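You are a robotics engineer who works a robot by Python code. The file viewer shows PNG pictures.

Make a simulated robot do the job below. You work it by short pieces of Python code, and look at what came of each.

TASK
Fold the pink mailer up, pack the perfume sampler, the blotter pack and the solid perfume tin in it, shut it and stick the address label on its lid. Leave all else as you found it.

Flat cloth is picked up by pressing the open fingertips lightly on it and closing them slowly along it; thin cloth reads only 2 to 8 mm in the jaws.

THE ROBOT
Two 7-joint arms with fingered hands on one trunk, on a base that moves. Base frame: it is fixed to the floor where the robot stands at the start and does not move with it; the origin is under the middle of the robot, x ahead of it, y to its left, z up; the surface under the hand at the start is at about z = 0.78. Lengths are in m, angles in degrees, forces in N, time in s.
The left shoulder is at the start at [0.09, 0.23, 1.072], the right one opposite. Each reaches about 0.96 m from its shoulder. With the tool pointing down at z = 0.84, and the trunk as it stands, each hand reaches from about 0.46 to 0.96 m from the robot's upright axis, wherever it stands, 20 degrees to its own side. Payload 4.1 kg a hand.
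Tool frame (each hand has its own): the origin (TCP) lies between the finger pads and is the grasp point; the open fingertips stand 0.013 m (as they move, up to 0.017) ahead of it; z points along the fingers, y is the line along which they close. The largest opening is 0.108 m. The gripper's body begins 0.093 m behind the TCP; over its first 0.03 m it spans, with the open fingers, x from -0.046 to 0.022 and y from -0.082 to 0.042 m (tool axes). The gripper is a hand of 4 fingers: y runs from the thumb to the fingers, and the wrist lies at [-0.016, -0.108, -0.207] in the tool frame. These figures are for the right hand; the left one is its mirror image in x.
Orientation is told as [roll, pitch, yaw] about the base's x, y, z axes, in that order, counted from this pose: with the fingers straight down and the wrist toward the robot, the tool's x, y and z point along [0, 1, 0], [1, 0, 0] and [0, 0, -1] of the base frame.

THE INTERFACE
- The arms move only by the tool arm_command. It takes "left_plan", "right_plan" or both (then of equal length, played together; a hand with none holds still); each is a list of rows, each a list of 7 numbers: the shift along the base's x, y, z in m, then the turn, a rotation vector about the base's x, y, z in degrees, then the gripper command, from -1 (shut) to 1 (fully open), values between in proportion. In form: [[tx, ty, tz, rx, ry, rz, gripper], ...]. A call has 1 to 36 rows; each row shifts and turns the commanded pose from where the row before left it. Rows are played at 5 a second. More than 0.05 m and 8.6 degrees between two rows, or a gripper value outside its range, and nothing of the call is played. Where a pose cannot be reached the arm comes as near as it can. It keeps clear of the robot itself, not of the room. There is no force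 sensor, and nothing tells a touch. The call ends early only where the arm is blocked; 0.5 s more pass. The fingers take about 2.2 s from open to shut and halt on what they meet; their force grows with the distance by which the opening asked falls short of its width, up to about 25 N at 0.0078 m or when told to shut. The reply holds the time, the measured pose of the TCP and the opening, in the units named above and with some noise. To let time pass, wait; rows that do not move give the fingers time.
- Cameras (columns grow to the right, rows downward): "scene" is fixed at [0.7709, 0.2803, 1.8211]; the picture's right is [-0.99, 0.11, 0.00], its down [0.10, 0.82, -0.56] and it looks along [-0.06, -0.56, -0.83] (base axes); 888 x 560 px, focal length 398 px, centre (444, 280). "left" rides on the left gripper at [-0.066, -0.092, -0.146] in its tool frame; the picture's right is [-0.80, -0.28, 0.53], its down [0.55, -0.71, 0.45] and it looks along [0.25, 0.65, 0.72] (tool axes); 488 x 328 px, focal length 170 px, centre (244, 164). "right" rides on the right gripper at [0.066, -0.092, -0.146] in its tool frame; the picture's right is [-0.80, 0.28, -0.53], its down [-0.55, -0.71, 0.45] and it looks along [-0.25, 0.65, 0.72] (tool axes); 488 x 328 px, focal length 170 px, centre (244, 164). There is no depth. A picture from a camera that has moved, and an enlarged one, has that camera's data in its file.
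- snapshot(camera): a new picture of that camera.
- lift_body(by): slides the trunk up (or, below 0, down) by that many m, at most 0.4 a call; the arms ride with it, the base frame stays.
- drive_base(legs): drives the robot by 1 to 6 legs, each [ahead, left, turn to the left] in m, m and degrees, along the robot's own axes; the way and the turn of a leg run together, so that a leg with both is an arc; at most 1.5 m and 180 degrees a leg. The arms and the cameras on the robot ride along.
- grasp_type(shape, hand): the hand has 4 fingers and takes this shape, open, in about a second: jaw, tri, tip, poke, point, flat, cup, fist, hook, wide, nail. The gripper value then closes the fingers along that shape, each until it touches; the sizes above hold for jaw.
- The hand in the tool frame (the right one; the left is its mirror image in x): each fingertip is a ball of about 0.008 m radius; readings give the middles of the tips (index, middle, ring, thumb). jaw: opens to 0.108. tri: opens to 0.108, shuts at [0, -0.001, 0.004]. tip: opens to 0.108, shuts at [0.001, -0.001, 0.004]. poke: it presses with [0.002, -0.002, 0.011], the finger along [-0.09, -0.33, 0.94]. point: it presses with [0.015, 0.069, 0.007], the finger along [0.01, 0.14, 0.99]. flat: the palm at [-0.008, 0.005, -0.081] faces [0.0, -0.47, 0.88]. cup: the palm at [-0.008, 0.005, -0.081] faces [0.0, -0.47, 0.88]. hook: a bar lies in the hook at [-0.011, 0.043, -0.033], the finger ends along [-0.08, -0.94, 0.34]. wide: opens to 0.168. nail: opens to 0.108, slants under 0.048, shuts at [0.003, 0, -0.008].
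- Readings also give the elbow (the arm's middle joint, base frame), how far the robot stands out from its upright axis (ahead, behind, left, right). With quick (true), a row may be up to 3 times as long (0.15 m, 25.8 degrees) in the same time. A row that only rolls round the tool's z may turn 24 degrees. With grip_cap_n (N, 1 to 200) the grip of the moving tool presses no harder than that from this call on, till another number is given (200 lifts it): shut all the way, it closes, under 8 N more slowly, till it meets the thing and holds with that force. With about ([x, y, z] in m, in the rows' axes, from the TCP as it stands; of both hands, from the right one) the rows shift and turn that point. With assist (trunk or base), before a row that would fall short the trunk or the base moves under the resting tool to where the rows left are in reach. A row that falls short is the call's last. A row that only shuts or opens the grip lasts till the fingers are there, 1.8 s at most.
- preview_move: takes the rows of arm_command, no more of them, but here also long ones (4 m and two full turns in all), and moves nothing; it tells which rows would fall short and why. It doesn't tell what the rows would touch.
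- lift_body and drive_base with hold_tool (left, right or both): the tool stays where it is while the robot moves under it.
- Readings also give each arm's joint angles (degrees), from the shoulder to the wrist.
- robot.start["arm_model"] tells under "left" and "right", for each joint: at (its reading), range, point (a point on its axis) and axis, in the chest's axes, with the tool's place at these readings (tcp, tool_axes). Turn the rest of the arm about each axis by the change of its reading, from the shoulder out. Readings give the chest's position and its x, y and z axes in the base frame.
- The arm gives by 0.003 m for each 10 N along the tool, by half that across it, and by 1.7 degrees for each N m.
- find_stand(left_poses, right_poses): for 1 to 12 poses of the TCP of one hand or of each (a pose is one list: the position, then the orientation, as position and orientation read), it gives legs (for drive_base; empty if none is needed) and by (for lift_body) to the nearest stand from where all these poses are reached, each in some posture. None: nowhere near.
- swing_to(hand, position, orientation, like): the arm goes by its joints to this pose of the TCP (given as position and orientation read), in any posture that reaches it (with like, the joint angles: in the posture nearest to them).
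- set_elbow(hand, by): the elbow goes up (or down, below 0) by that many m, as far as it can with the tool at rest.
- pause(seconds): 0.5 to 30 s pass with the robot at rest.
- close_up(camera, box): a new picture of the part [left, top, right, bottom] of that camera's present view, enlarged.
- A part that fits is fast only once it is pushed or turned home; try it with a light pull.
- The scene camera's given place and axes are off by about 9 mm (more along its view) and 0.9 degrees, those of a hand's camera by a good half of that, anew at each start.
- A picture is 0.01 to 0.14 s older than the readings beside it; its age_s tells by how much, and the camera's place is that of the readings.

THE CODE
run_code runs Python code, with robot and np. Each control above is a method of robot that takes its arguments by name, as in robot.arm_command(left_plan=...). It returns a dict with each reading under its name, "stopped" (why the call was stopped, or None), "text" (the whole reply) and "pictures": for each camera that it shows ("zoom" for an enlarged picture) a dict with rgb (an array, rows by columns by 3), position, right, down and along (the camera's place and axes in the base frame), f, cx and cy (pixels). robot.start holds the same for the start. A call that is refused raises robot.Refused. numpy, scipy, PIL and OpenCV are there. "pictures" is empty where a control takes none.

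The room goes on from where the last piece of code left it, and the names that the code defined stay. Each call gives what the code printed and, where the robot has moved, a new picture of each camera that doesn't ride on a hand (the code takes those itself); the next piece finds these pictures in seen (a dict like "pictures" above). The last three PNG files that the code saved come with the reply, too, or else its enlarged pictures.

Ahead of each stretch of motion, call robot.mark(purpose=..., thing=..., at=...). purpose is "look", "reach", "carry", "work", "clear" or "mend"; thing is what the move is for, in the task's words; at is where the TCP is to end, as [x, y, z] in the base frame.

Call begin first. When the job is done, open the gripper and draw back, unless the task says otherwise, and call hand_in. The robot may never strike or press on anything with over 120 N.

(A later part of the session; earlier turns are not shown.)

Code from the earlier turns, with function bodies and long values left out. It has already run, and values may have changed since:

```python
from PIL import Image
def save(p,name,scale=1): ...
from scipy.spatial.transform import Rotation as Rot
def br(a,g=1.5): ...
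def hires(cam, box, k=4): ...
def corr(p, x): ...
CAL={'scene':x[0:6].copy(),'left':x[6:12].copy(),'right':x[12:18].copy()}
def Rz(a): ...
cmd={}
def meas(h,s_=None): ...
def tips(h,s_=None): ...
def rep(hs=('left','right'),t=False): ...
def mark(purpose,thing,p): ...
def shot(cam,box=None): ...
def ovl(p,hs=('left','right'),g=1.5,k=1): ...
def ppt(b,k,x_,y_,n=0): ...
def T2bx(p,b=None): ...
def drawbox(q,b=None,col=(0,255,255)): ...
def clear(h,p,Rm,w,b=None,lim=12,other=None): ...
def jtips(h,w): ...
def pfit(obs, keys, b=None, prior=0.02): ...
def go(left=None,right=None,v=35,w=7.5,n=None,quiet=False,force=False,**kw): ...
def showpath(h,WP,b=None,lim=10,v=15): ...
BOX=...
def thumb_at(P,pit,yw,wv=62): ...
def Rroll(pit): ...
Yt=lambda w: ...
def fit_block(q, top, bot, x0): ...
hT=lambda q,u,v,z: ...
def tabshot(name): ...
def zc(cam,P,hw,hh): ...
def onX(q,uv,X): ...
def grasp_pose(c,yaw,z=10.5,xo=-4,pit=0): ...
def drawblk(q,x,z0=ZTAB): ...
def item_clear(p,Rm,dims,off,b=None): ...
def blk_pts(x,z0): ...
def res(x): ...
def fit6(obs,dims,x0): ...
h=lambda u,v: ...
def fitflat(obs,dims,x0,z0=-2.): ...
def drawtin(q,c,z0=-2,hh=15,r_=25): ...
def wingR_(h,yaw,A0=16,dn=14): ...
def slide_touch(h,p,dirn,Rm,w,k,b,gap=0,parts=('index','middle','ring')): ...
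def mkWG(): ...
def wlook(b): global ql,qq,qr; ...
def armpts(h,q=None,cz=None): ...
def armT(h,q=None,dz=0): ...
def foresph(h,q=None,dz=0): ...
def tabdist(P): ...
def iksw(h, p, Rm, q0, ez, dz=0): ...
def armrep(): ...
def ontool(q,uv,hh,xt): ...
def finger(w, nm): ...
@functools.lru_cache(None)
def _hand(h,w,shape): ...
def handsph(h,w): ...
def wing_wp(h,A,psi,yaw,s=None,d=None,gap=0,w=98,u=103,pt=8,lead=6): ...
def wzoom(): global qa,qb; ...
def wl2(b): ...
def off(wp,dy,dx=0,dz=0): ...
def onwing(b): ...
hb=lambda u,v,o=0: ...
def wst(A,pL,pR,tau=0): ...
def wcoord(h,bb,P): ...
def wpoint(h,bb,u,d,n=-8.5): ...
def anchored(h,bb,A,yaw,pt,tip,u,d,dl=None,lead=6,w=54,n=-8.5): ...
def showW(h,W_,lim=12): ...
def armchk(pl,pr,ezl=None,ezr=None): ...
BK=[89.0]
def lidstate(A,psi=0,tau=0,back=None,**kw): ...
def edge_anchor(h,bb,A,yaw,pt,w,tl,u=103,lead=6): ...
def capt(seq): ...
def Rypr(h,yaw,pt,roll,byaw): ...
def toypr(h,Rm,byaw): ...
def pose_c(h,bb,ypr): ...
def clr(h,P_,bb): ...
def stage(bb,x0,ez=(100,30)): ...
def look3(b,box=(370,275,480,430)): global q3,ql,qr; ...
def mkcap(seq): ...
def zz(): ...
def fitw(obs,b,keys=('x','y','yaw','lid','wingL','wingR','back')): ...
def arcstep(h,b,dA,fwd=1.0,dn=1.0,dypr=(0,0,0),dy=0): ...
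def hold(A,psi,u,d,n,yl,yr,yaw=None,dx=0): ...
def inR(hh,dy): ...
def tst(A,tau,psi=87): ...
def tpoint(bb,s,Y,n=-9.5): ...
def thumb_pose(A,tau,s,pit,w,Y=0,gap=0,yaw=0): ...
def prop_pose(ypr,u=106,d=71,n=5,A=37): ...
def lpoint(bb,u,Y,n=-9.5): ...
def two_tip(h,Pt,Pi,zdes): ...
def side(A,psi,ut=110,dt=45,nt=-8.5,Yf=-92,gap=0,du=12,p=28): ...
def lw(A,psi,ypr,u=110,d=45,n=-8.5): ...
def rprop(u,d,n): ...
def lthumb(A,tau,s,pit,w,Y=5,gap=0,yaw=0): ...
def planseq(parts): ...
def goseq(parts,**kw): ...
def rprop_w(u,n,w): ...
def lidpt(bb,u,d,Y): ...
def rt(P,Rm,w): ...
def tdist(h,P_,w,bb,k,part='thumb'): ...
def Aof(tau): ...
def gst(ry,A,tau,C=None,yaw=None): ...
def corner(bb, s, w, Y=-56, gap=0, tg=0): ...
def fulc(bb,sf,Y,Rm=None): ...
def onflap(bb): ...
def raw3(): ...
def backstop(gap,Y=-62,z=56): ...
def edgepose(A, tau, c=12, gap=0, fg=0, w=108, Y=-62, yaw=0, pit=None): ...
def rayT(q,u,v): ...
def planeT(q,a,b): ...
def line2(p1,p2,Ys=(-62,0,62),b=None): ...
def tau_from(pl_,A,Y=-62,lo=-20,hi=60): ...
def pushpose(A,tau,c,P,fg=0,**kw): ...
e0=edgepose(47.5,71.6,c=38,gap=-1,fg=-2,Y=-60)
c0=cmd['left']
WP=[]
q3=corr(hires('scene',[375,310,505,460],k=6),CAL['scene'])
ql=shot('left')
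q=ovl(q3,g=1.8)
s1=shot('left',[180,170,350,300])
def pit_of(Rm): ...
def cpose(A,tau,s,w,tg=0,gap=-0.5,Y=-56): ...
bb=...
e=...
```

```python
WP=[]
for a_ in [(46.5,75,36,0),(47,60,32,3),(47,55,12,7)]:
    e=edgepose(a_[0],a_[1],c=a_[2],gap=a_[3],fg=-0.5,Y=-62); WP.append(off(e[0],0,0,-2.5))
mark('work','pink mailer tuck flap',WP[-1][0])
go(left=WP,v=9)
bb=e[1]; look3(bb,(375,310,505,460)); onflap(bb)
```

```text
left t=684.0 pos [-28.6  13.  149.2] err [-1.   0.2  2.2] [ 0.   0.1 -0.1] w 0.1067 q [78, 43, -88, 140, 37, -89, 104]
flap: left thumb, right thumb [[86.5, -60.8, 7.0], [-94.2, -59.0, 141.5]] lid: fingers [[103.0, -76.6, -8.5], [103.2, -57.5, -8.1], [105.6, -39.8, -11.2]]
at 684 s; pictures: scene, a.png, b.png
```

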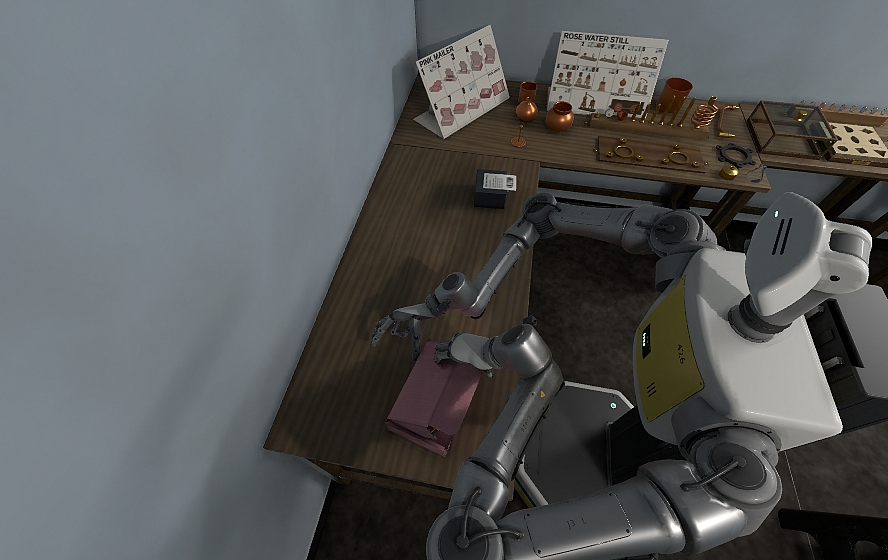

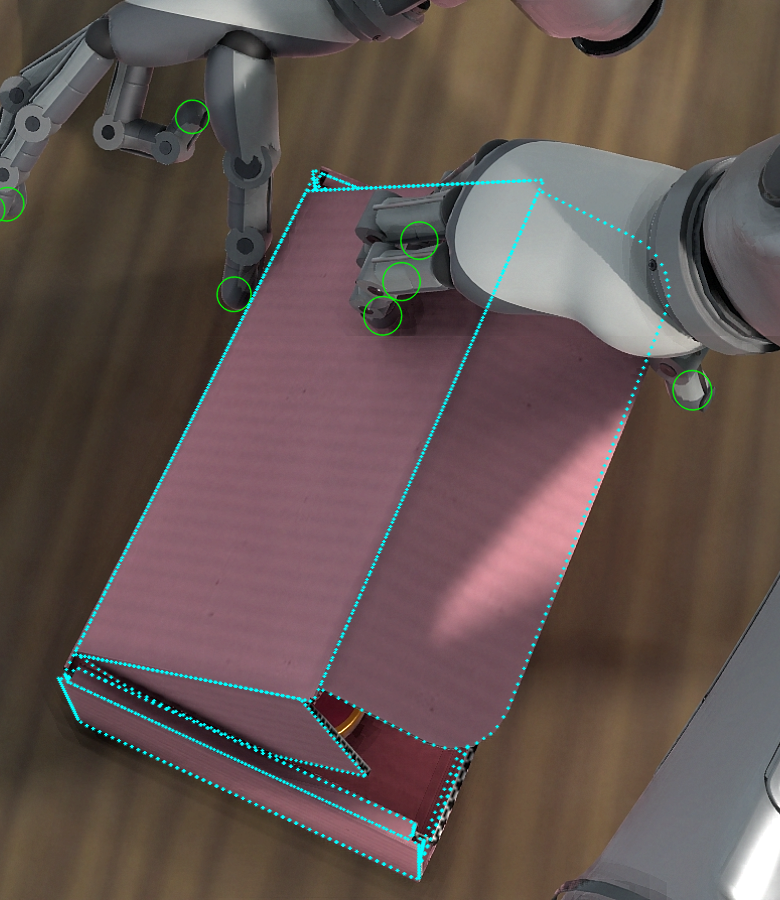

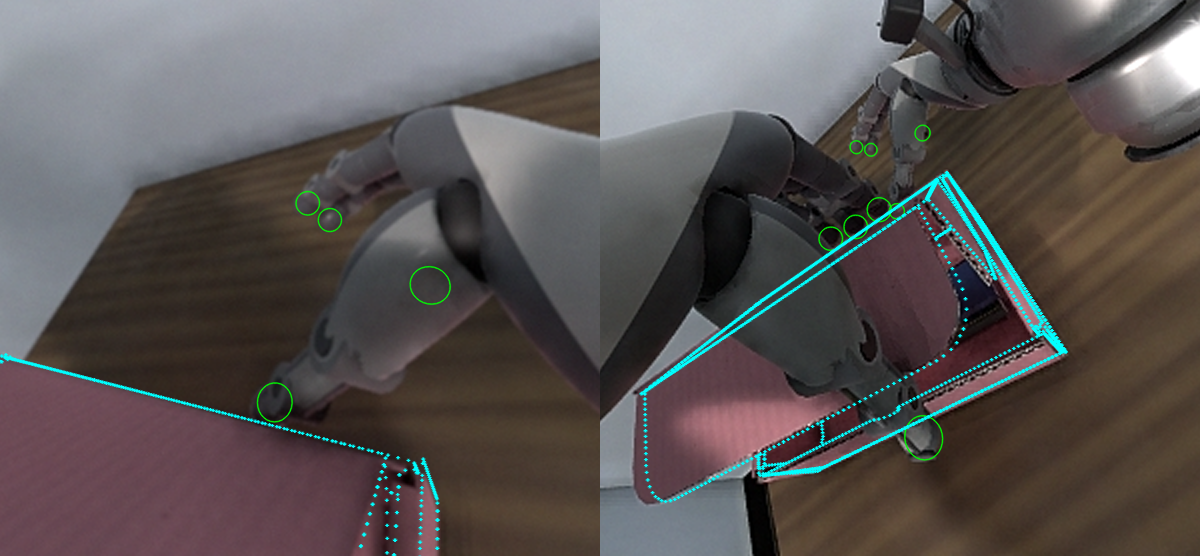

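```python
BOX['x']-=1.0
w1=off(edgepose(47,54,c=-14,gap=3,fg=-0.5,Y=-64)[0],0,0,-2.3)
w2=off(cpose(47.5,54,54,66,5)[0],0,0,-2.3)
ex=Rz(BOX['yaw'])@[1.,0,0]
PW=[]
for a_,P in [((49,66,52,66),3),((52,84,49,66),8),((55,98,46,66),10),((57.5,108,44,66),11)]:
    ps,bb,u=cpose(*a_); PW.append((ps[0]+ex*0.2*P+[0,0,-2.3-0.1*P],ps[1],ps[2]))
showpath('left',[w1,w2],tst(47,54),lim=3,v=6)
mark('work','pink mailer tuck flap',PW[-1][0])
goseq([dict(left=[w1],n=3),dict(left=[w2],n=5),dict(left=PW,n=10)])
q3=corr(hires('scene',[375,310,505,460],k=6),CAL['scene']); ql=shot('left')
q=ovl(q3,g=1.8); drawbox(q,bb); save(q,'a.png'); q=ovl(ql,k=2); drawbox(q,bb); save(q,'b.png'); onflap(bb); rep(t=True)
```

```text
0 [-25.  11. 152.] index/lid -1
1 [-22.   8. 156.] index/lid -1
2 [-21.   8. 160.] index/lid -2
3 [-21.  12. 163.] index/lid -2
4 [-22.  15. 166.] index/lid -2
5 [-22.  19. 168.] index/lid -3, thumb/tuck 2
left t=688.0 pos [ -3.   14.  119.5] err [-1.2 -0.6  3.8] [ 0.2 -0.3 -0.3] w 0.0635 q [74, 42, -94, 136, 20, -88, 105]
flap: left thumb, right thumb [[45.1, -55.1, -11.4], [59.7, -57.0, 162.0]] lid: fingers [[84.9, -69.9, -6.9], [85.8, -50.8, -6.3], [92.1, -33.0, -7.3]]
left t=688.0 pos [ -3.   14.  119.5] err [-1.2 -0.6  3.8] [ 0.2 -0.3 -0.3] w 0.0635 q [74, 42, -94, 136, 20, -88, 105]
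   tips [[31.9, -3.1, 121.3], [35.0, 15.8, 121.2], [34.1, 34.2, 125.4], [-43.6, 28.5, 109.3]] tool [[-9.0, 37.6, 4.6], [10.1, 36.4, 4.5], [27.9, 32.3, -0.3], [5.3, -43.9, 2.9]]
right t=688.0 pos [170.5 -18.8  59.5] err [-0.3  1.9  1.3] [0.1 0.4 0.3] w 0.1015 q [46, 43, -70, 99, 2, -32, 134]
   tips [[229.2, -22.0, 64.2], [225.5, -32.7, 49.7], [149.4, -80.8, 72.9], [116.5, -8.3, 51.8]] tool [[9.4, 58.1, 4.3], [-8.9, 56.8, 3.8], [-27.4, -7.9, -60.5], [-7.1, -54.9, 4.0]]
at 688 s; pictures: scene, a.png, b.png
```

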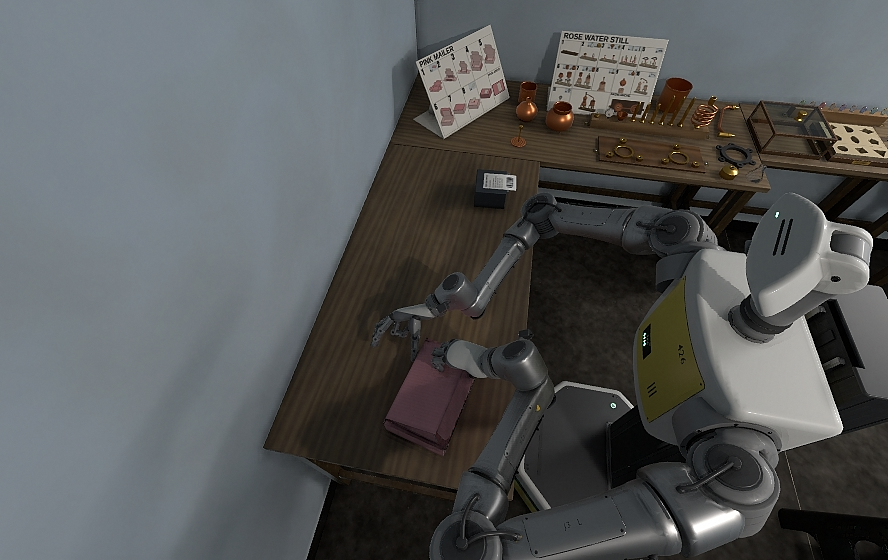

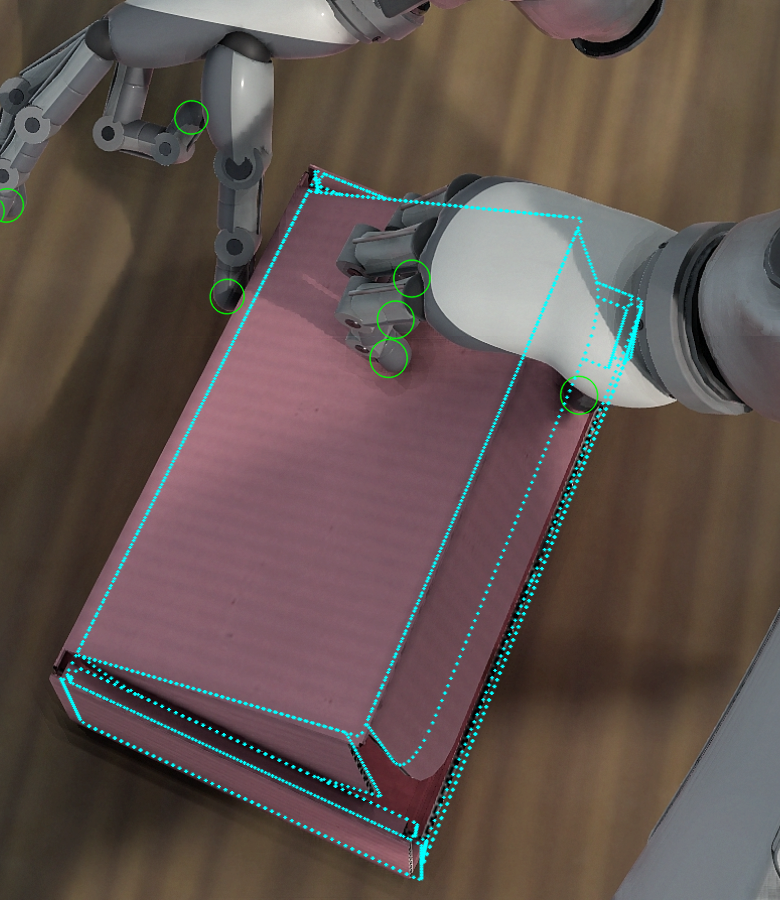

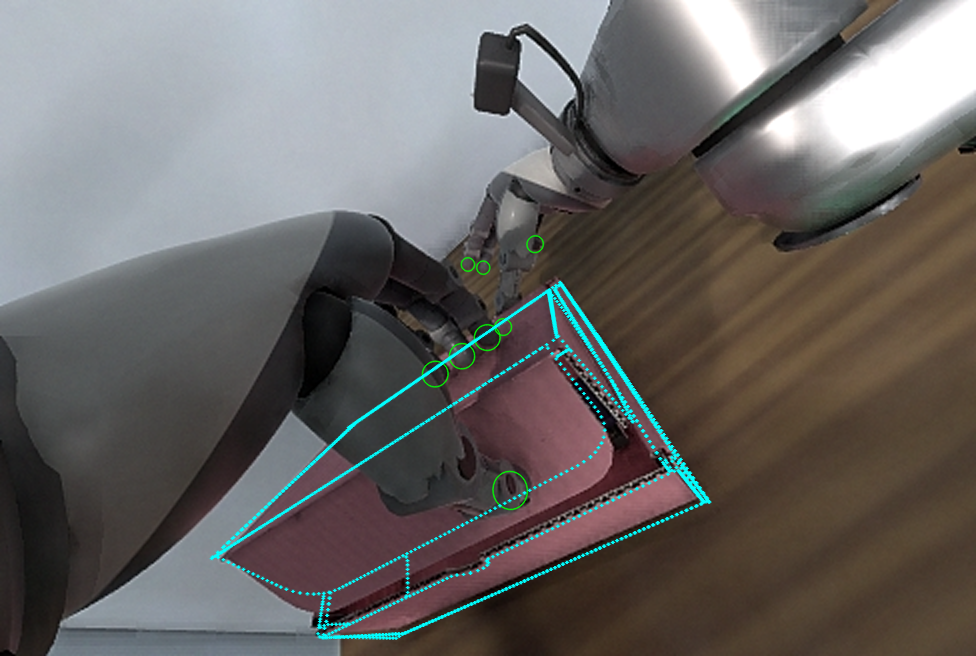

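```python
Image.fromarray(br(q3['rgb'],1.8)).save('a.png'); save(ovl(ql,k=2,hs=(),g=2),'b.png'); s1=shot('left',[230,150,370,280]); save(ovl(s1,k=2,hs=(),g=2.2),'c.png')
```

```text
at 688 s; pictures: a.png, b.png, c.png
```

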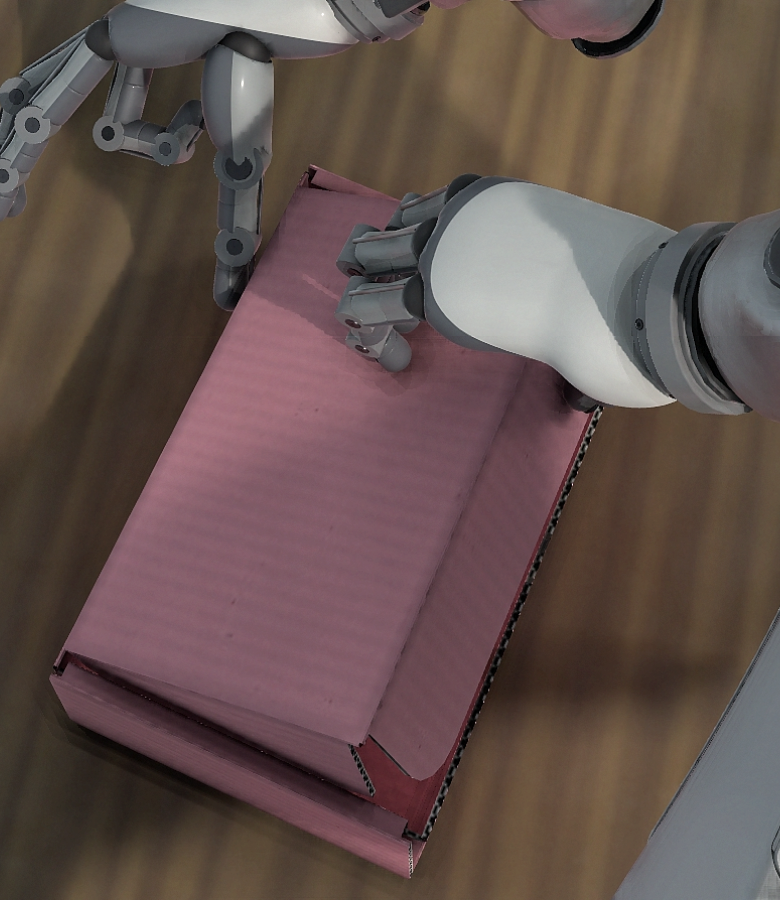

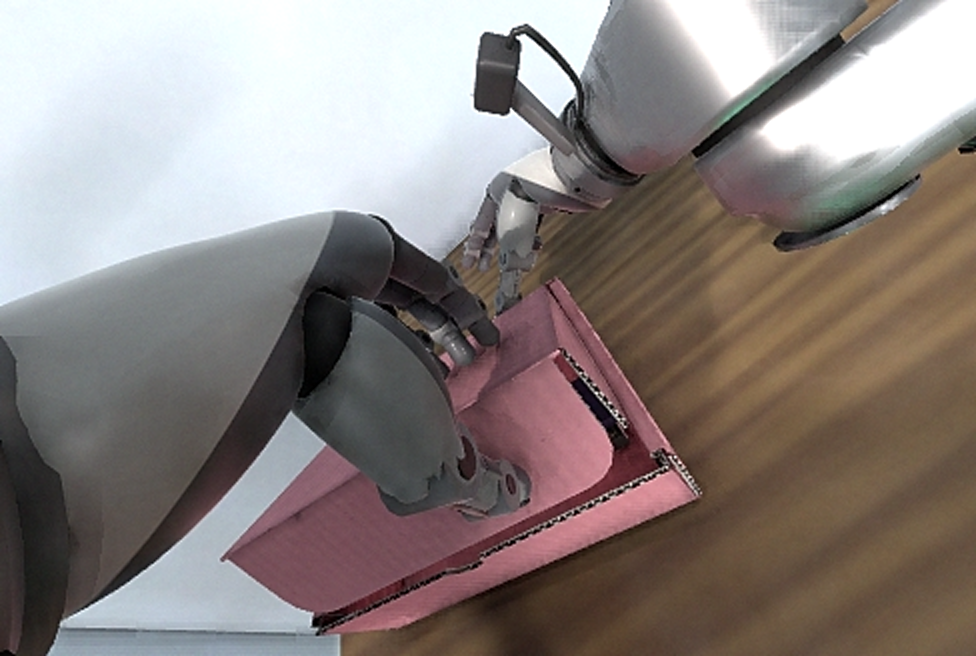

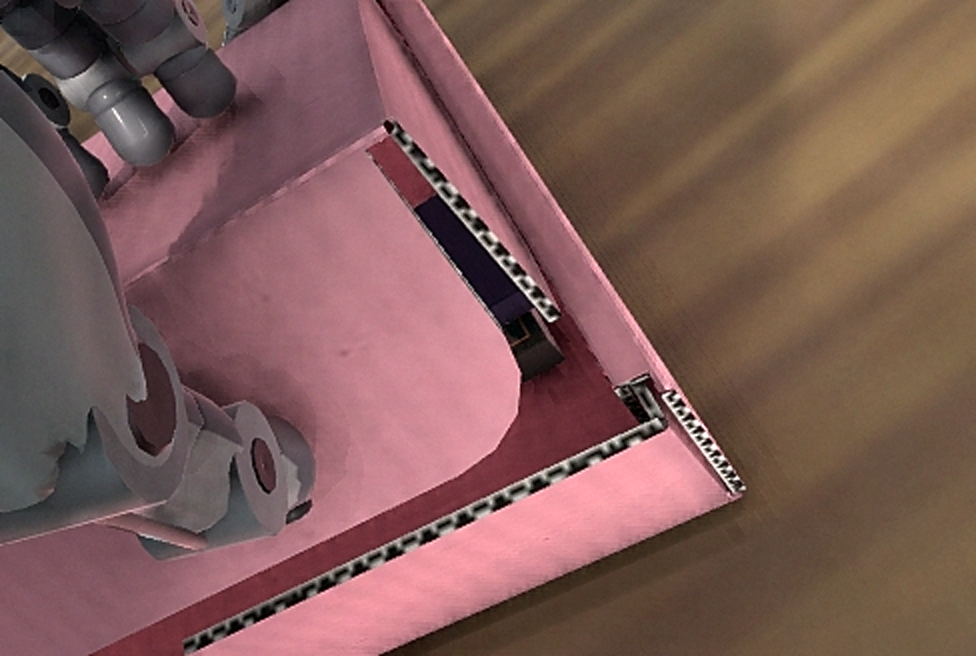

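```python
obs=[(q3,'lid',(297,110),(362,743)),(q3,'lid',(147.5,110),(64,651)),(q3,'base',(76,120.5),(73,720)),(q3,'base',(-76,120.5),(411,878)),(q3,'wingL',(268.2,171.2),(373,793)),(q3,'sideR',(78,-192),(313,165)),(q3,'sideL',(78,192),(50,677)),(q3,'tuck',(297,105),(370,735)),(q3,'tuck',(361.6,83),(441,765)),(q3,'front',(-147,118),(424,838)),
 (ql,'lid',(297,-110),h(561,348)),(ql,'lid',(297,110),h(221,559)),(ql,'wingR',(268.2,-171.2),h(626,429)),(ql,'front',(-147,-118),h(669,468)),(ql,'front',(-147,118),h(316,632)),(ql,'base',(-76,-120.5),h(700,496)),(s1,'tuck',(361.6,-83),h(462,477)),(s1,'tuck',(297,-105),h(366,152)),(ql,'front',(-147,-11),h(481,556)),(ql,'front',(-147,11),h(440,574))]
b5=pfit(obs,['x','y','yaw','lid','back','tuck','front','wingL','wingR'],dict(bb,wingL=89)); print('A',b5['lid']+b5['back']-90); onflap(b5)
def gaprep(b):
    H=ppt(b,'back',147.5,0); print('tip radius %.1f wall radius %.1f'%(np.linalg.norm(ppt(b,'tuck',361.6,0)-H),np.linalg.norm(ppt(b,'front',-147,0)-H)),'tip',np.round(T2bx(ppt(b,'tuck',361.6,0),b),1),'wall top',np.round(T2bx(ppt(b,'front',-147,0),b),1))
gaprep(b5)
q=ovl(q3,g=1.8); drawbox(q,b5); save(q,'a.png'); q=ovl(ql,k=2); drawbox(q,b5); save(q,'b.png')
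```

```text
{'x': 42.4, 'y': 68.3, 'yaw': -12.7, 'lid': 61.6, 'back': 89.2, 'tuck': 96.5, 'front': 86.5, 'wingL': 90.7, 'wingR': 89.5} res mm [2.7 0.9 1.9 3.1 0.1 3.4 0.5 3.  8.9 3.9 2.2 2.4 0.5 1.  2.7 1.7 1.  0.7
 0.8 6.5]
A 60.73994183981523
flap: left thumb, right thumb [[39.4, -57.7, -7.0], [28.7, -58.4, 166.7]] lid: fingers [[87.5, -71.9, -9.9], [88.6, -52.8, -9.3], [94.9, -35.1, -10.6]]
tip radius 156.0 wall radius 157.3 tip [-78.4  -0.   83.3] wall top [-80.3  -0.   69.2]
at 688 s; pictures: a.png, b.png
```

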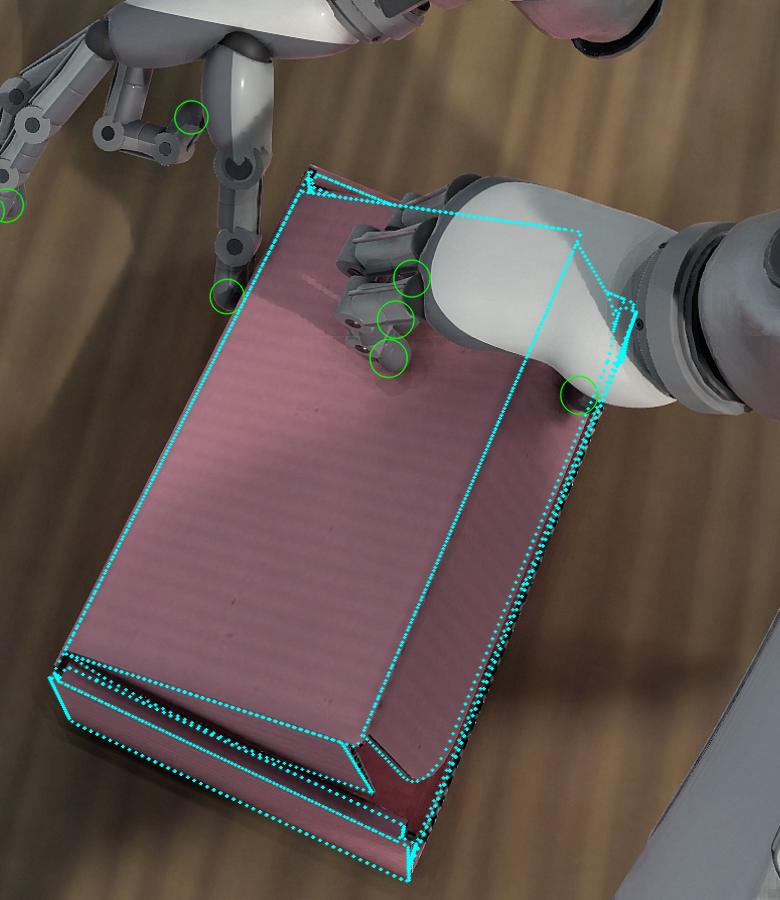

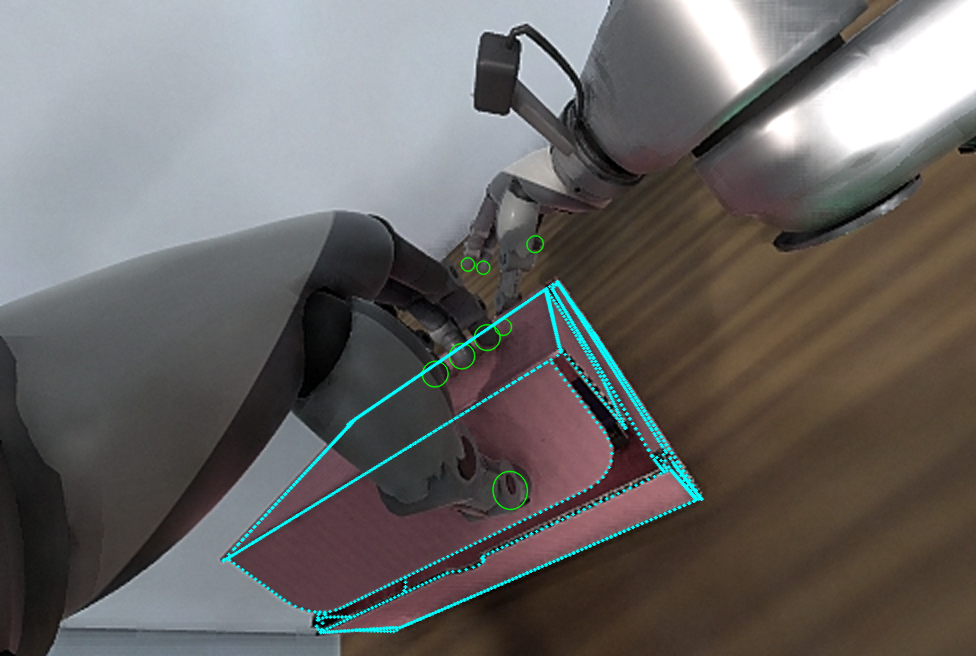

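```python
BOX.update(x=b5['x'],y=b5['y'],yaw=b5['yaw'],front=86.5); BK[0]=89.2; ex=Rz(BOX['yaw'])@[1.,0,0]
p0,_,u0=cpose(60.7,96.5,40,66); p1,bb,u1=cpose(60.7,108,41,66)
c0=cmd['left']; tgt=(c0[0]+p1[0]-p0[0]+1.5*ex,p1[1]@p0[1].T@c0[1],None); print(np.round(tgt[0]-c0[0],1),pit_of(tgt[1]),u0,u1)
mark('work','pink mailer tuck flap',tgt[0])
go(left=[tgt],n=3)
q3=corr(hires('scene',[375,310,505,460],k=6),CAL['scene']); ql=shot('left')
q=ovl(q3,g=1.8); drawbox(q,bb); save(q,'a.png'); q=ovl(ql,k=2); drawbox(q,bb); save(q,'b.png'); onflap(bb); rep(t=True)
```

```text
[ 8.  -1.8 -4.5] -10.503098754572386 89.93709234327021 82.26532338154715
left t=689.1 pos [  3.1  11.6 113.6] err [-3.1 -1.2  2.4] [ 0.3  0.4 -0.3] w 0.0664 q [73, 42, -94, 135, 19, -87, 104]
flap: left thumb, right thumb [[42.7, -59.0, -8.6], [60.4, -59.5, 157.4]] lid: fingers [[77.1, -72.8, -9.8], [79.7, -53.5, -9.4], [82.2, -35.3, -11.6]]
left t=689.1 pos [  3.1  11.6 113.6] err [-3.1 -1.2  2.4] [ 0.3  0.4 -0.3] w 0.0664 q [73, 42, -94, 135, 19, -87, 104]
   tips [[40.6, -6.0, 116.1], [42.4, 13.4, 117.0], [45.4, 31.5, 120.2], [-39.1, 26.2, 102.7]] tool [[-8.9, 40.2, 4.5], [10.4, 37.9, 3.3], [28.7, 37.4, 0.0], [5.0, -45.6, 3.0]]
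right t=689.1 pos [171.3 -19.   59.6] err [0.5 1.7 1.4] [0.1 0.4 0.2] w 0.0994 q [46, 43, -70, 99, 2, -32, 134]
   tips [[230.0, -22.4, 64.3], [226.3, -33.0, 49.8], [150.1, -81.0, 73.0], [116.3, -9.4, 52.9]] tool [[9.4, 58.1, 4.3], [-8.9, 56.8, 3.8], [-27.4, -7.9, -60.5], [-7.0, -55.8, 2.5]]
at 689 s; pictures: scene, a.png, b.png
```

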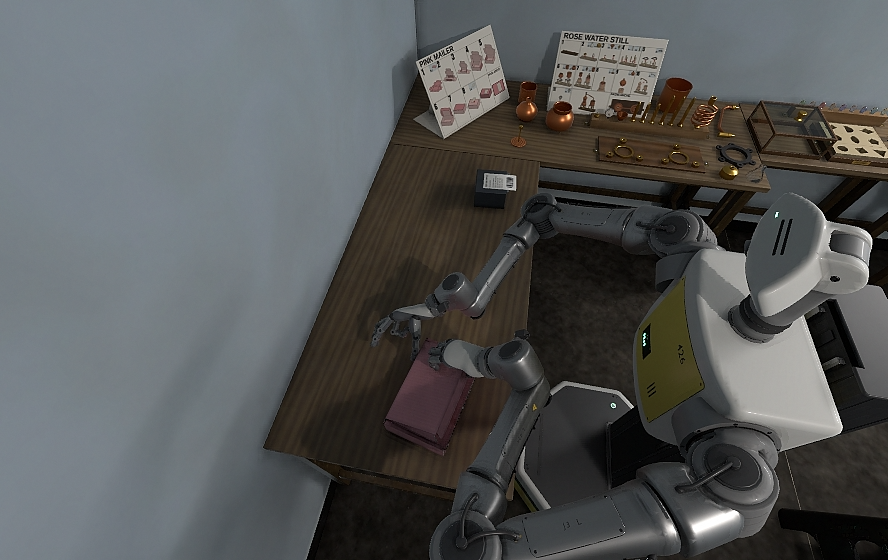

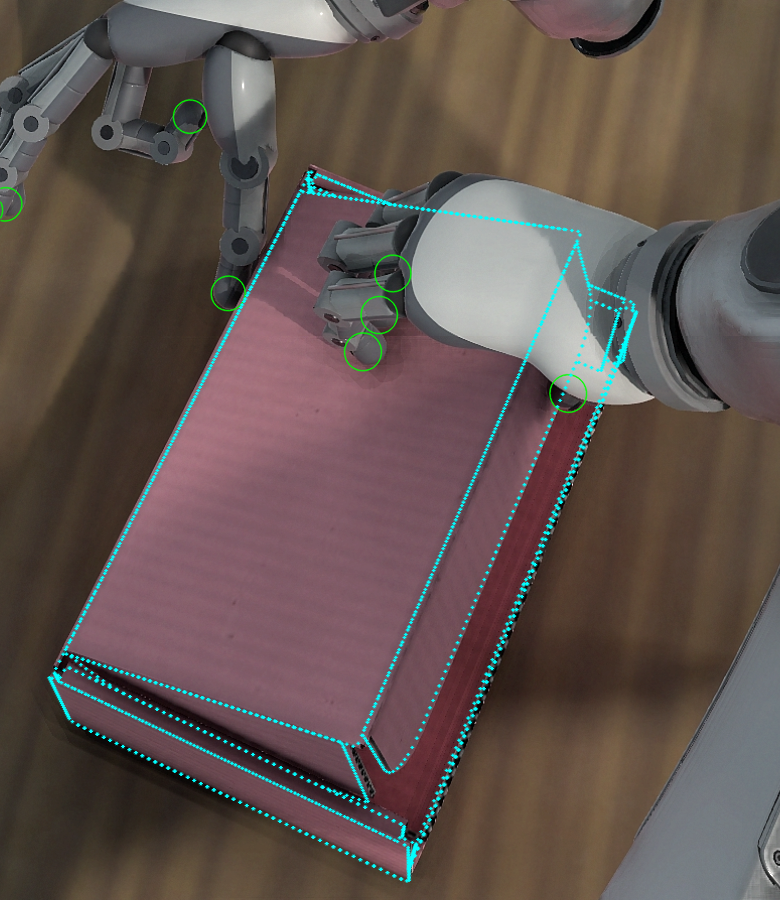

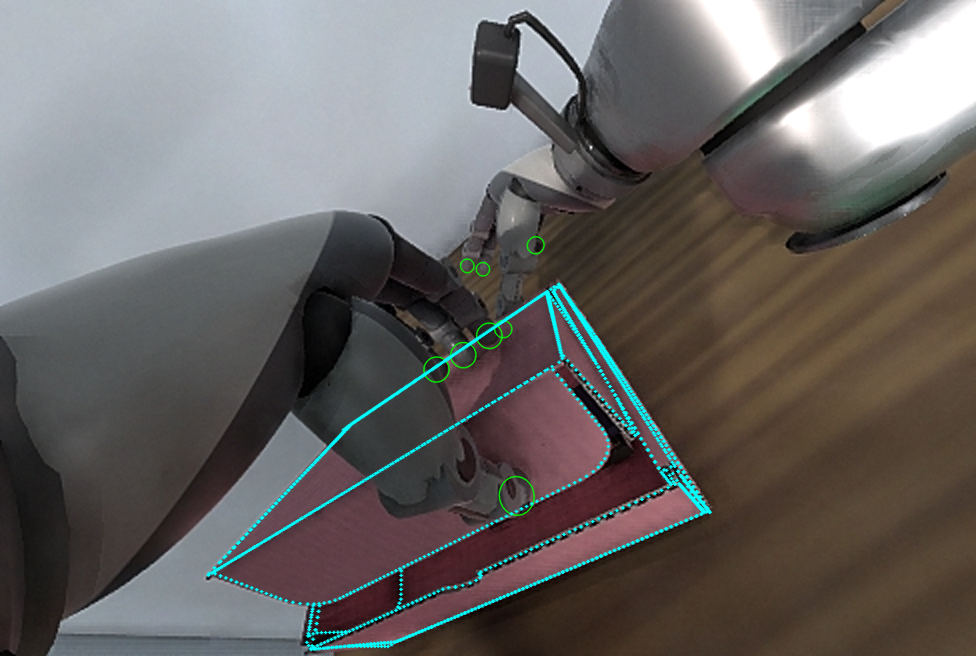

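```python
Hh=ppt(bb,'back',147.5,0); ey=Rz(BOX['yaw'])@[0,1.,0]
def about_hinge(c,dA):
    Q=Rot.from_rotvec(-np.radians(dA)*ey).as_matrix(); return (Hh+Q@(c[0]-Hh),Q@c[1],None)
c0=cmd['left']; WP=[about_hinge(c0,d) for d in (3,6,9.5)]; print([np.round(w_[0]) for w_ in WP],pit_of(WP[-1][1]))
mark('work','pink mailer lid',WP[-1][0])
go(left=WP,n=5)
bb=tst(70,108)
q3=corr(hires('scene',[375,310,505,460],k=6),CAL['scene']); ql=shot('left')
q=ovl(q3,g=1.8); drawbox(q,bb); save(q,'a.png'); q=ovl(ql,k=2); drawbox(q,bb); save(q,'b.png'); onflap(bb); rep(t=True); print(np.round(T2bx(tips('left')),1))
```

```text
[array([  4.,  13., 106.]), array([  3.,  14., 101.]), array([ 1., 14., 94.])] -20.003098754572385
left t=690.6 pos [-2.4 14.  97.3] err [-3.3  0.   3.2] [ 0.1  0.3 -0.7] w 0.0656 q [68, 40, -100, 134, 0, -90, 108]
flap: left thumb, right thumb [[40.0, -59.6, -2.4], [63.9, -59.1, 153.3]] lid: fingers [[77.8, -72.5, -11.9], [77.0, -52.7, -11.1], [79.8, -35.3, -14.9]]
left t=690.6 pos [-2.4 14.  97.3] err [-3.3  0.   3.2] [ 0.1  0.3 -0.7] w 0.0656 q [68, 40, -100, 134, 0, -90, 108]
   tips [[34.2, -4.2, 107.6], [39.0, 15.0, 106.6], [41.6, 32.3, 111.1], [-36.4, 25.0, 81.0]] tool [[-9.5, 40.9, 3.7], [10.3, 40.9, 4.8], [27.7, 41.1, 0.1], [3.1, -39.0, 3.3]]
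right t=690.6 pos [171.3 -19.4  59.3] err [0.5 1.3 1.1] [0.1 0.3 0.3] w 0.1008 q [45, 43, -70, 98, 2, -32, 133]
   tips [[230.0, -22.6, 64.1], [226.4, -33.3, 49.6], [150.1, -81.4, 72.7], [114.8, -8.7, 51.7]] tool [[9.4, 58.1, 4.3], [-8.9, 56.8, 3.8], [-27.4, -7.9, -60.5], [-7.1, -57.5, 3.6]]
[[  8.  -72.5 107.6]
 [  8.4 -52.7 106.6]
 [  7.1 -35.3 111.1]
 [-67.3 -59.6  81. ]]
at 691 s; pictures: scene, a.png, b.png
```

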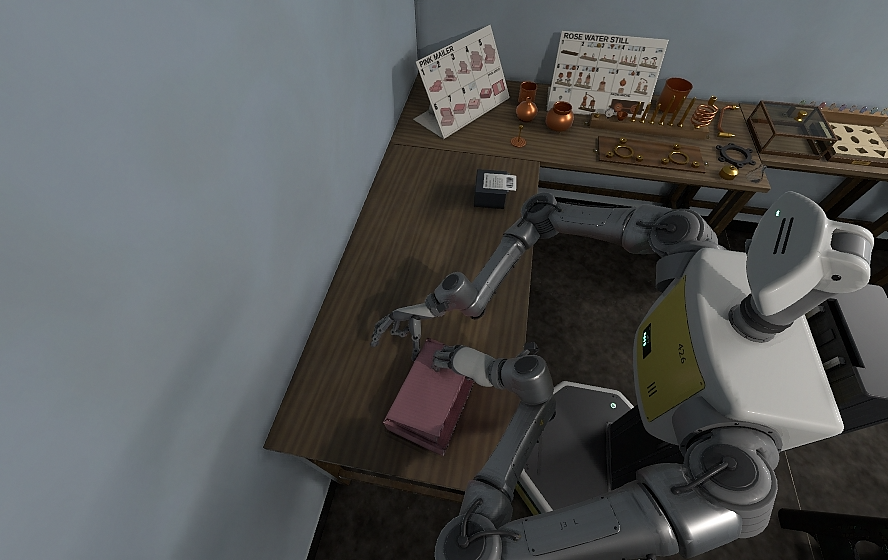

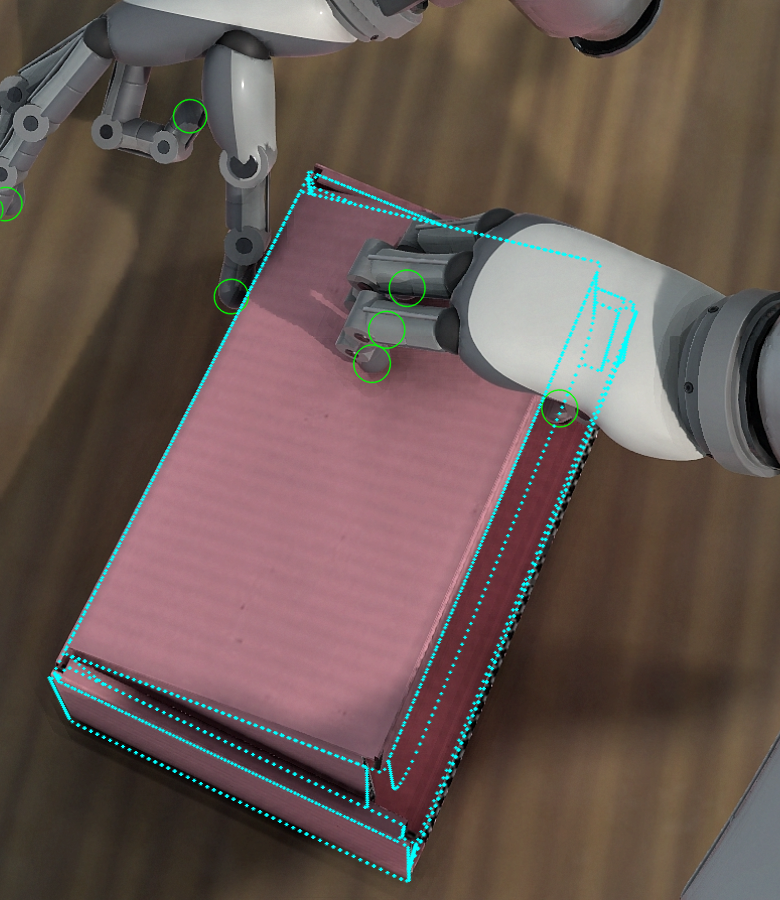

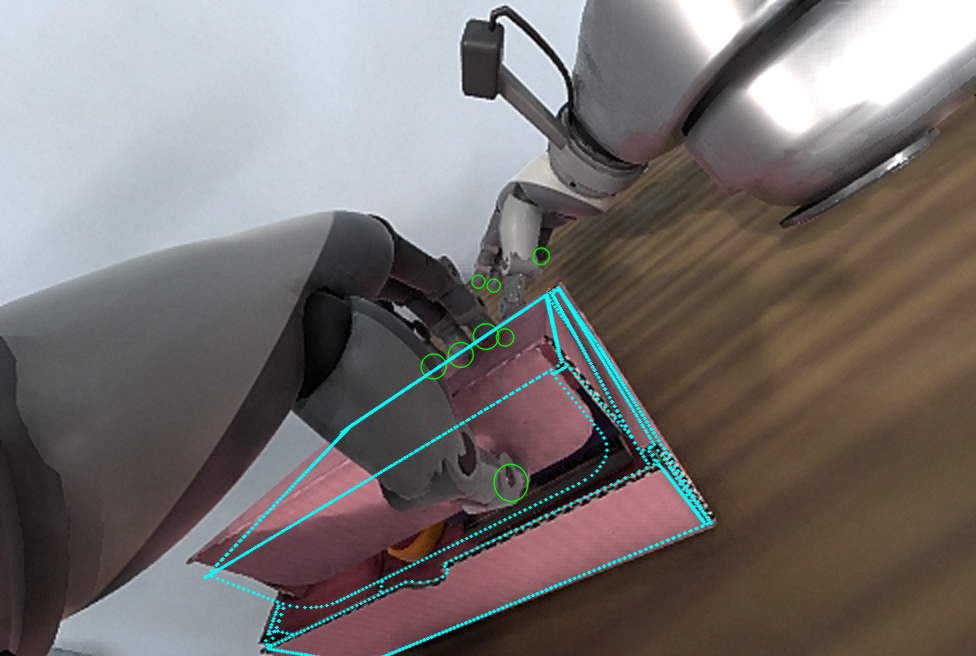

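```python
Image.fromarray(br(q3['rgb'],1.8)).save('a.png'); save(ovl(ql,k=2,hs=(),g=2),'b.png'); s1=shot('left',[220,160,360,290]); save(ovl(s1,k=2,hs=(),g=2.2),'c.png')
```

```text
at 691 s; pictures: a.png, b.png, c.png
```

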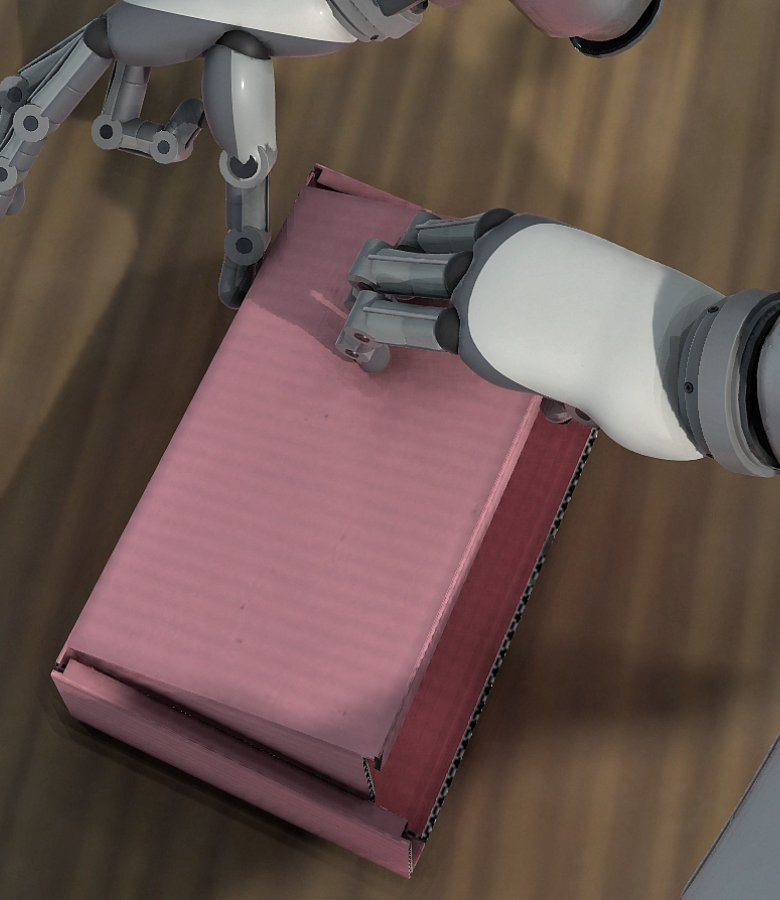

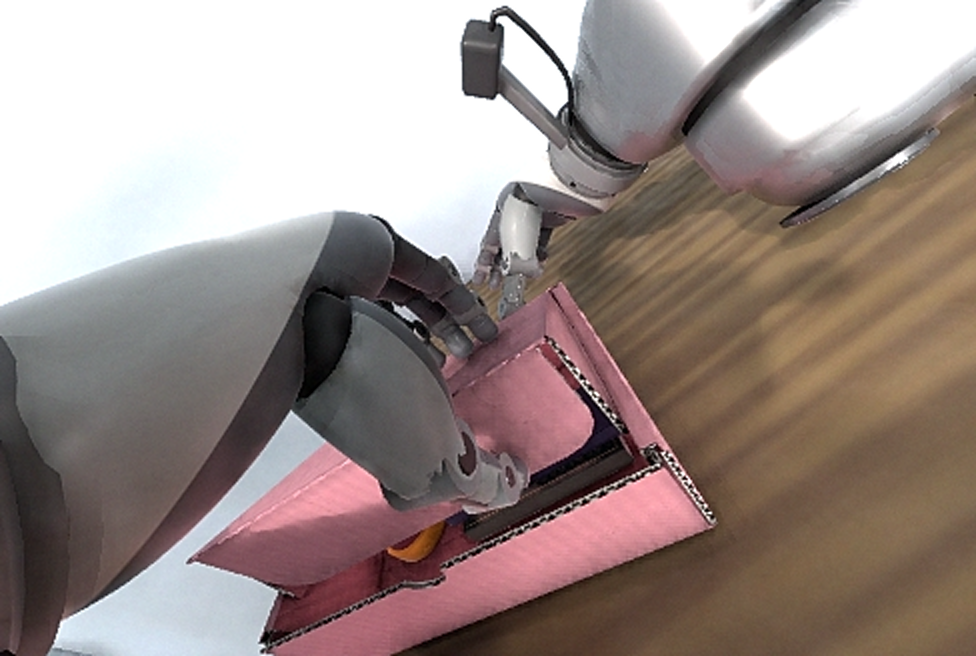

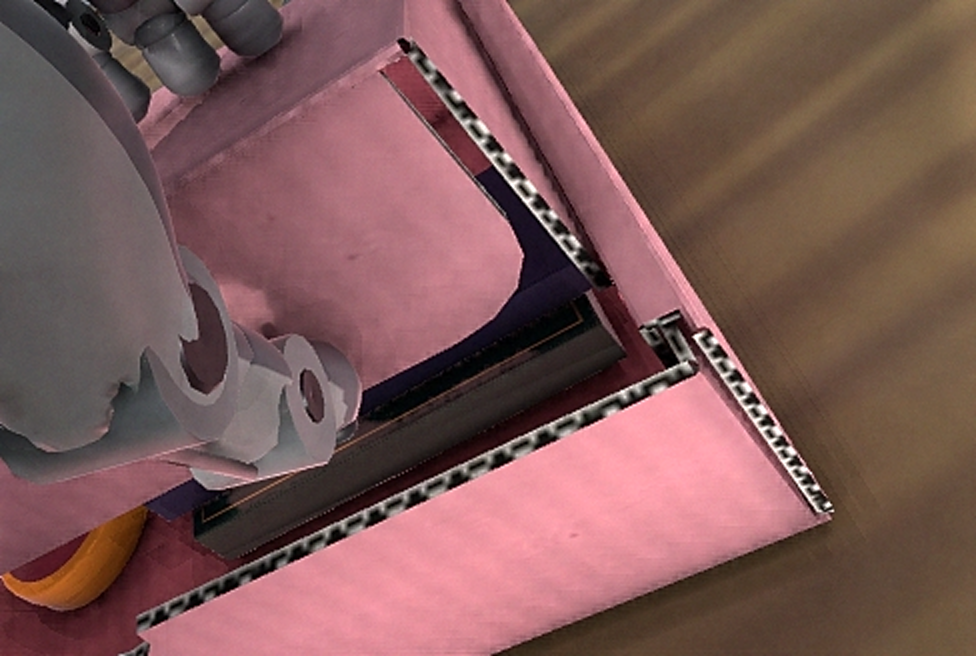

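```python
obs=[(q3,'lid',(297,110),(377,760)),(q3,'lid',(147.5,110),(69,649)),(q3,'base',(76,120.5),(74,717)),(q3,'base',(-76,120.5),(410,878)),(q3,'wingL',(268.2,171.2),(372,798)),(q3,'sideR',(78,-192),(318,164)),(q3,'sideL',(78,192),(52,675)),(q3,'front',(-147,118),(424,839)),
 (s1,'lid',(297,-110),h(402,45)),(ql,'lid',(297,110),h(189,562)),(s1,'wingR',(268.2,-171.2),h(605,283)),(s1,'front',(-147,-118),h(693,370)),(ql,'front',(-147,118),h(263,650)),(s1,'base',(-76,-120.5),h(828,515)),(s1,'tuck',(361.6,-83),h(470,337)),(s1,'tuck',(355,-98.5),h(521,285)),(s1,'tuck',(297,-105),h(380,72)),(s1,'front',(-147,-11),h(140,624))]
b6=pfit(obs,['x','y','yaw','lid','back','tuck','front','wingL','wingR'],dict(bb,wingL=89)); A6=b6['lid']+b6['back']-90; print('A',A6); onflap(b6); gaprep(b6)
for dA in (0,2,4,6,8):
    b_=dict(b6,lid=b6['lid']+dA); c=about_hinge(meas('left'),dA)
    print(dA,'tip z after release %.1f'%ppt(dict(b_,tuck=97),'tuck',361.6,0)[2],clear('left',c[0],c[1],62,b_,lim=10))
```

```text
{'x': 41.1, 'y': 66.9, 'yaw': -13.0, 'lid': 66.4, 'back': 89.2, 'tuck': 116.7, 'front': 85.8, 'wingL': 89.7, 'wingR': 88.9} res mm [1.2 0.8 2.2 1.4 1.3 2.8 1.1 1.7 0.8 0.9 1.  1.2 3.2 0.7 2.5 0.8 1.1 1.9]
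A 65.60414386611899
flap: left thumb, right thumb [[50.2, -58.2, -9.0], [85.7, -57.0, 144.6]] lid: fingers [[77.3, -70.8, -6.5], [76.5, -51.0, -5.7], [79.7, -33.6, -9.2]]
tip radius 133.6 wall radius 158.2 tip [-56.5  -0.   67. ] wall top [-81.2   0.   69.1]
0 tip z after release 69.9 index/lid -4, thumb/tuck 0
2 tip z after release 64.5 thumb/front 8, index/lid -4, thumb/tuck 0
4 tip z after release 59.1 thumb/front 6, index/lid -4, thumb/tuck 0
6 tip z after release 53.6 thumb/front 4, index/lid -4, thumb/tuck 0
8 tip z after release 48.3 thumb/front -1, index/lid -4, thumb/tuck 0
at 691 s; pictures: none, as the robot has not moved
```

```python
BOX.update(x=b6['x'],y=b6['y'],yaw=b6['yaw'],front=86); ex=Rz(BOX['yaw'])@[1.,0,0]; ey=Rz(BOX['yaw'])@[0,1.,0]; Hh=ppt(b6,'back',147.5,0)
def about_pt(c,P,dp):
    Q=Rot.from_rotvec(np.radians(dp)*ey).as_matrix(); return (P+Q@(c[0]-P),Q@c[1],None)
c0=cmd['left']; c1=about_hinge(c0,4.5); c2=about_pt(c1,c1[0]+c1[1]@jtips('left',66)[3],3.2)
for c in (c0,c2): print(np.round(T2bx(c[0]+jtips('left',66)[[1,3]]@c[1].T),1).tolist(),pit_of(c[1]))
mark('work','pink mailer lid',c2[0])
go(left=[c2],n=4)
bb=tst(72.5,115)
q3=corr(hires('scene',[375,310,505,460],k=6),CAL['scene']); ql=shot('left')
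q=ovl(q3,g=1.8); drawbox(q,bb); save(q,'a.png'); q=ovl(ql,k=2); drawbox(q,bb); save(q,'b.png'); onflap(bb); rep(t=True); print(np.round(T2bx(tips('left')),1))
s1=shot('left',[220,160,360,290]); save(ovl(s1,k=2,hs=(),g=2.2),'c.png')
```

```text
[[12.4, -50.1, 104.8], [-64.4, -57.2, 77.9]] -20.0039756475668
[[11.6, -50.1, 95.5], [-64.6, -57.2, 66.8]] -21.3039756475668
left t=691.9 pos [-2.1 12.5 88.8] err [-2.5 -1.6  5. ] [-0.1 -0.6 -0.5] w 0.0673 q [66, 40, -101, 133, -4, -90, 108]
flap: left thumb, right thumb [[43.9, -58.5, -8.4], [81.0, -58.5, 144.3]] lid: fingers [[73.6, -72.1, -9.1], [72.6, -52.5, -9.6], [75.8, -34.9, -11.9]]
left t=691.9 pos [-2.1 12.5 88.8] err [-2.5 -1.6  5. ] [-0.1 -0.6 -0.5] w 0.0673 q [66, 40, -101, 133, -4, -90, 108]
   tips [[34.1, -5.5, 100.6], [39.7, 13.4, 100.8], [41.3, 31.0, 104.0], [-38.5, 25.2, 70.2]] tool [[-9.5, 40.9, 3.7], [10.1, 42.1, 4.0], [27.7, 41.1, 0.1], [4.4, -42.5, 3.0]]
right t=691.9 pos [170.8 -19.4  59.5] err [-0.   1.3  1.3] [0.1 0.3 0.3] w 0.0987 q [45, 42, -70, 98, 1, -32, 133]
   tips [[229.5, -22.7, 64.3], [225.9, -33.3, 49.8], [149.6, -81.4, 72.9], [113.7, -9.9, 53.2]] tool [[9.4, 58.1, 4.3], [-8.9, 56.8, 3.8], [-27.4, -7.9, -60.5], [-6.8, -57.8, 1.8]]
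[[  9.5 -72.1 100.6]
 [ 10.7 -52.5 100.8]
 [  8.3 -34.9 104. ]
 [-68.2 -58.5  70.2]]
at 692 s; pictures: scene, a.png, b.png, c.png
```

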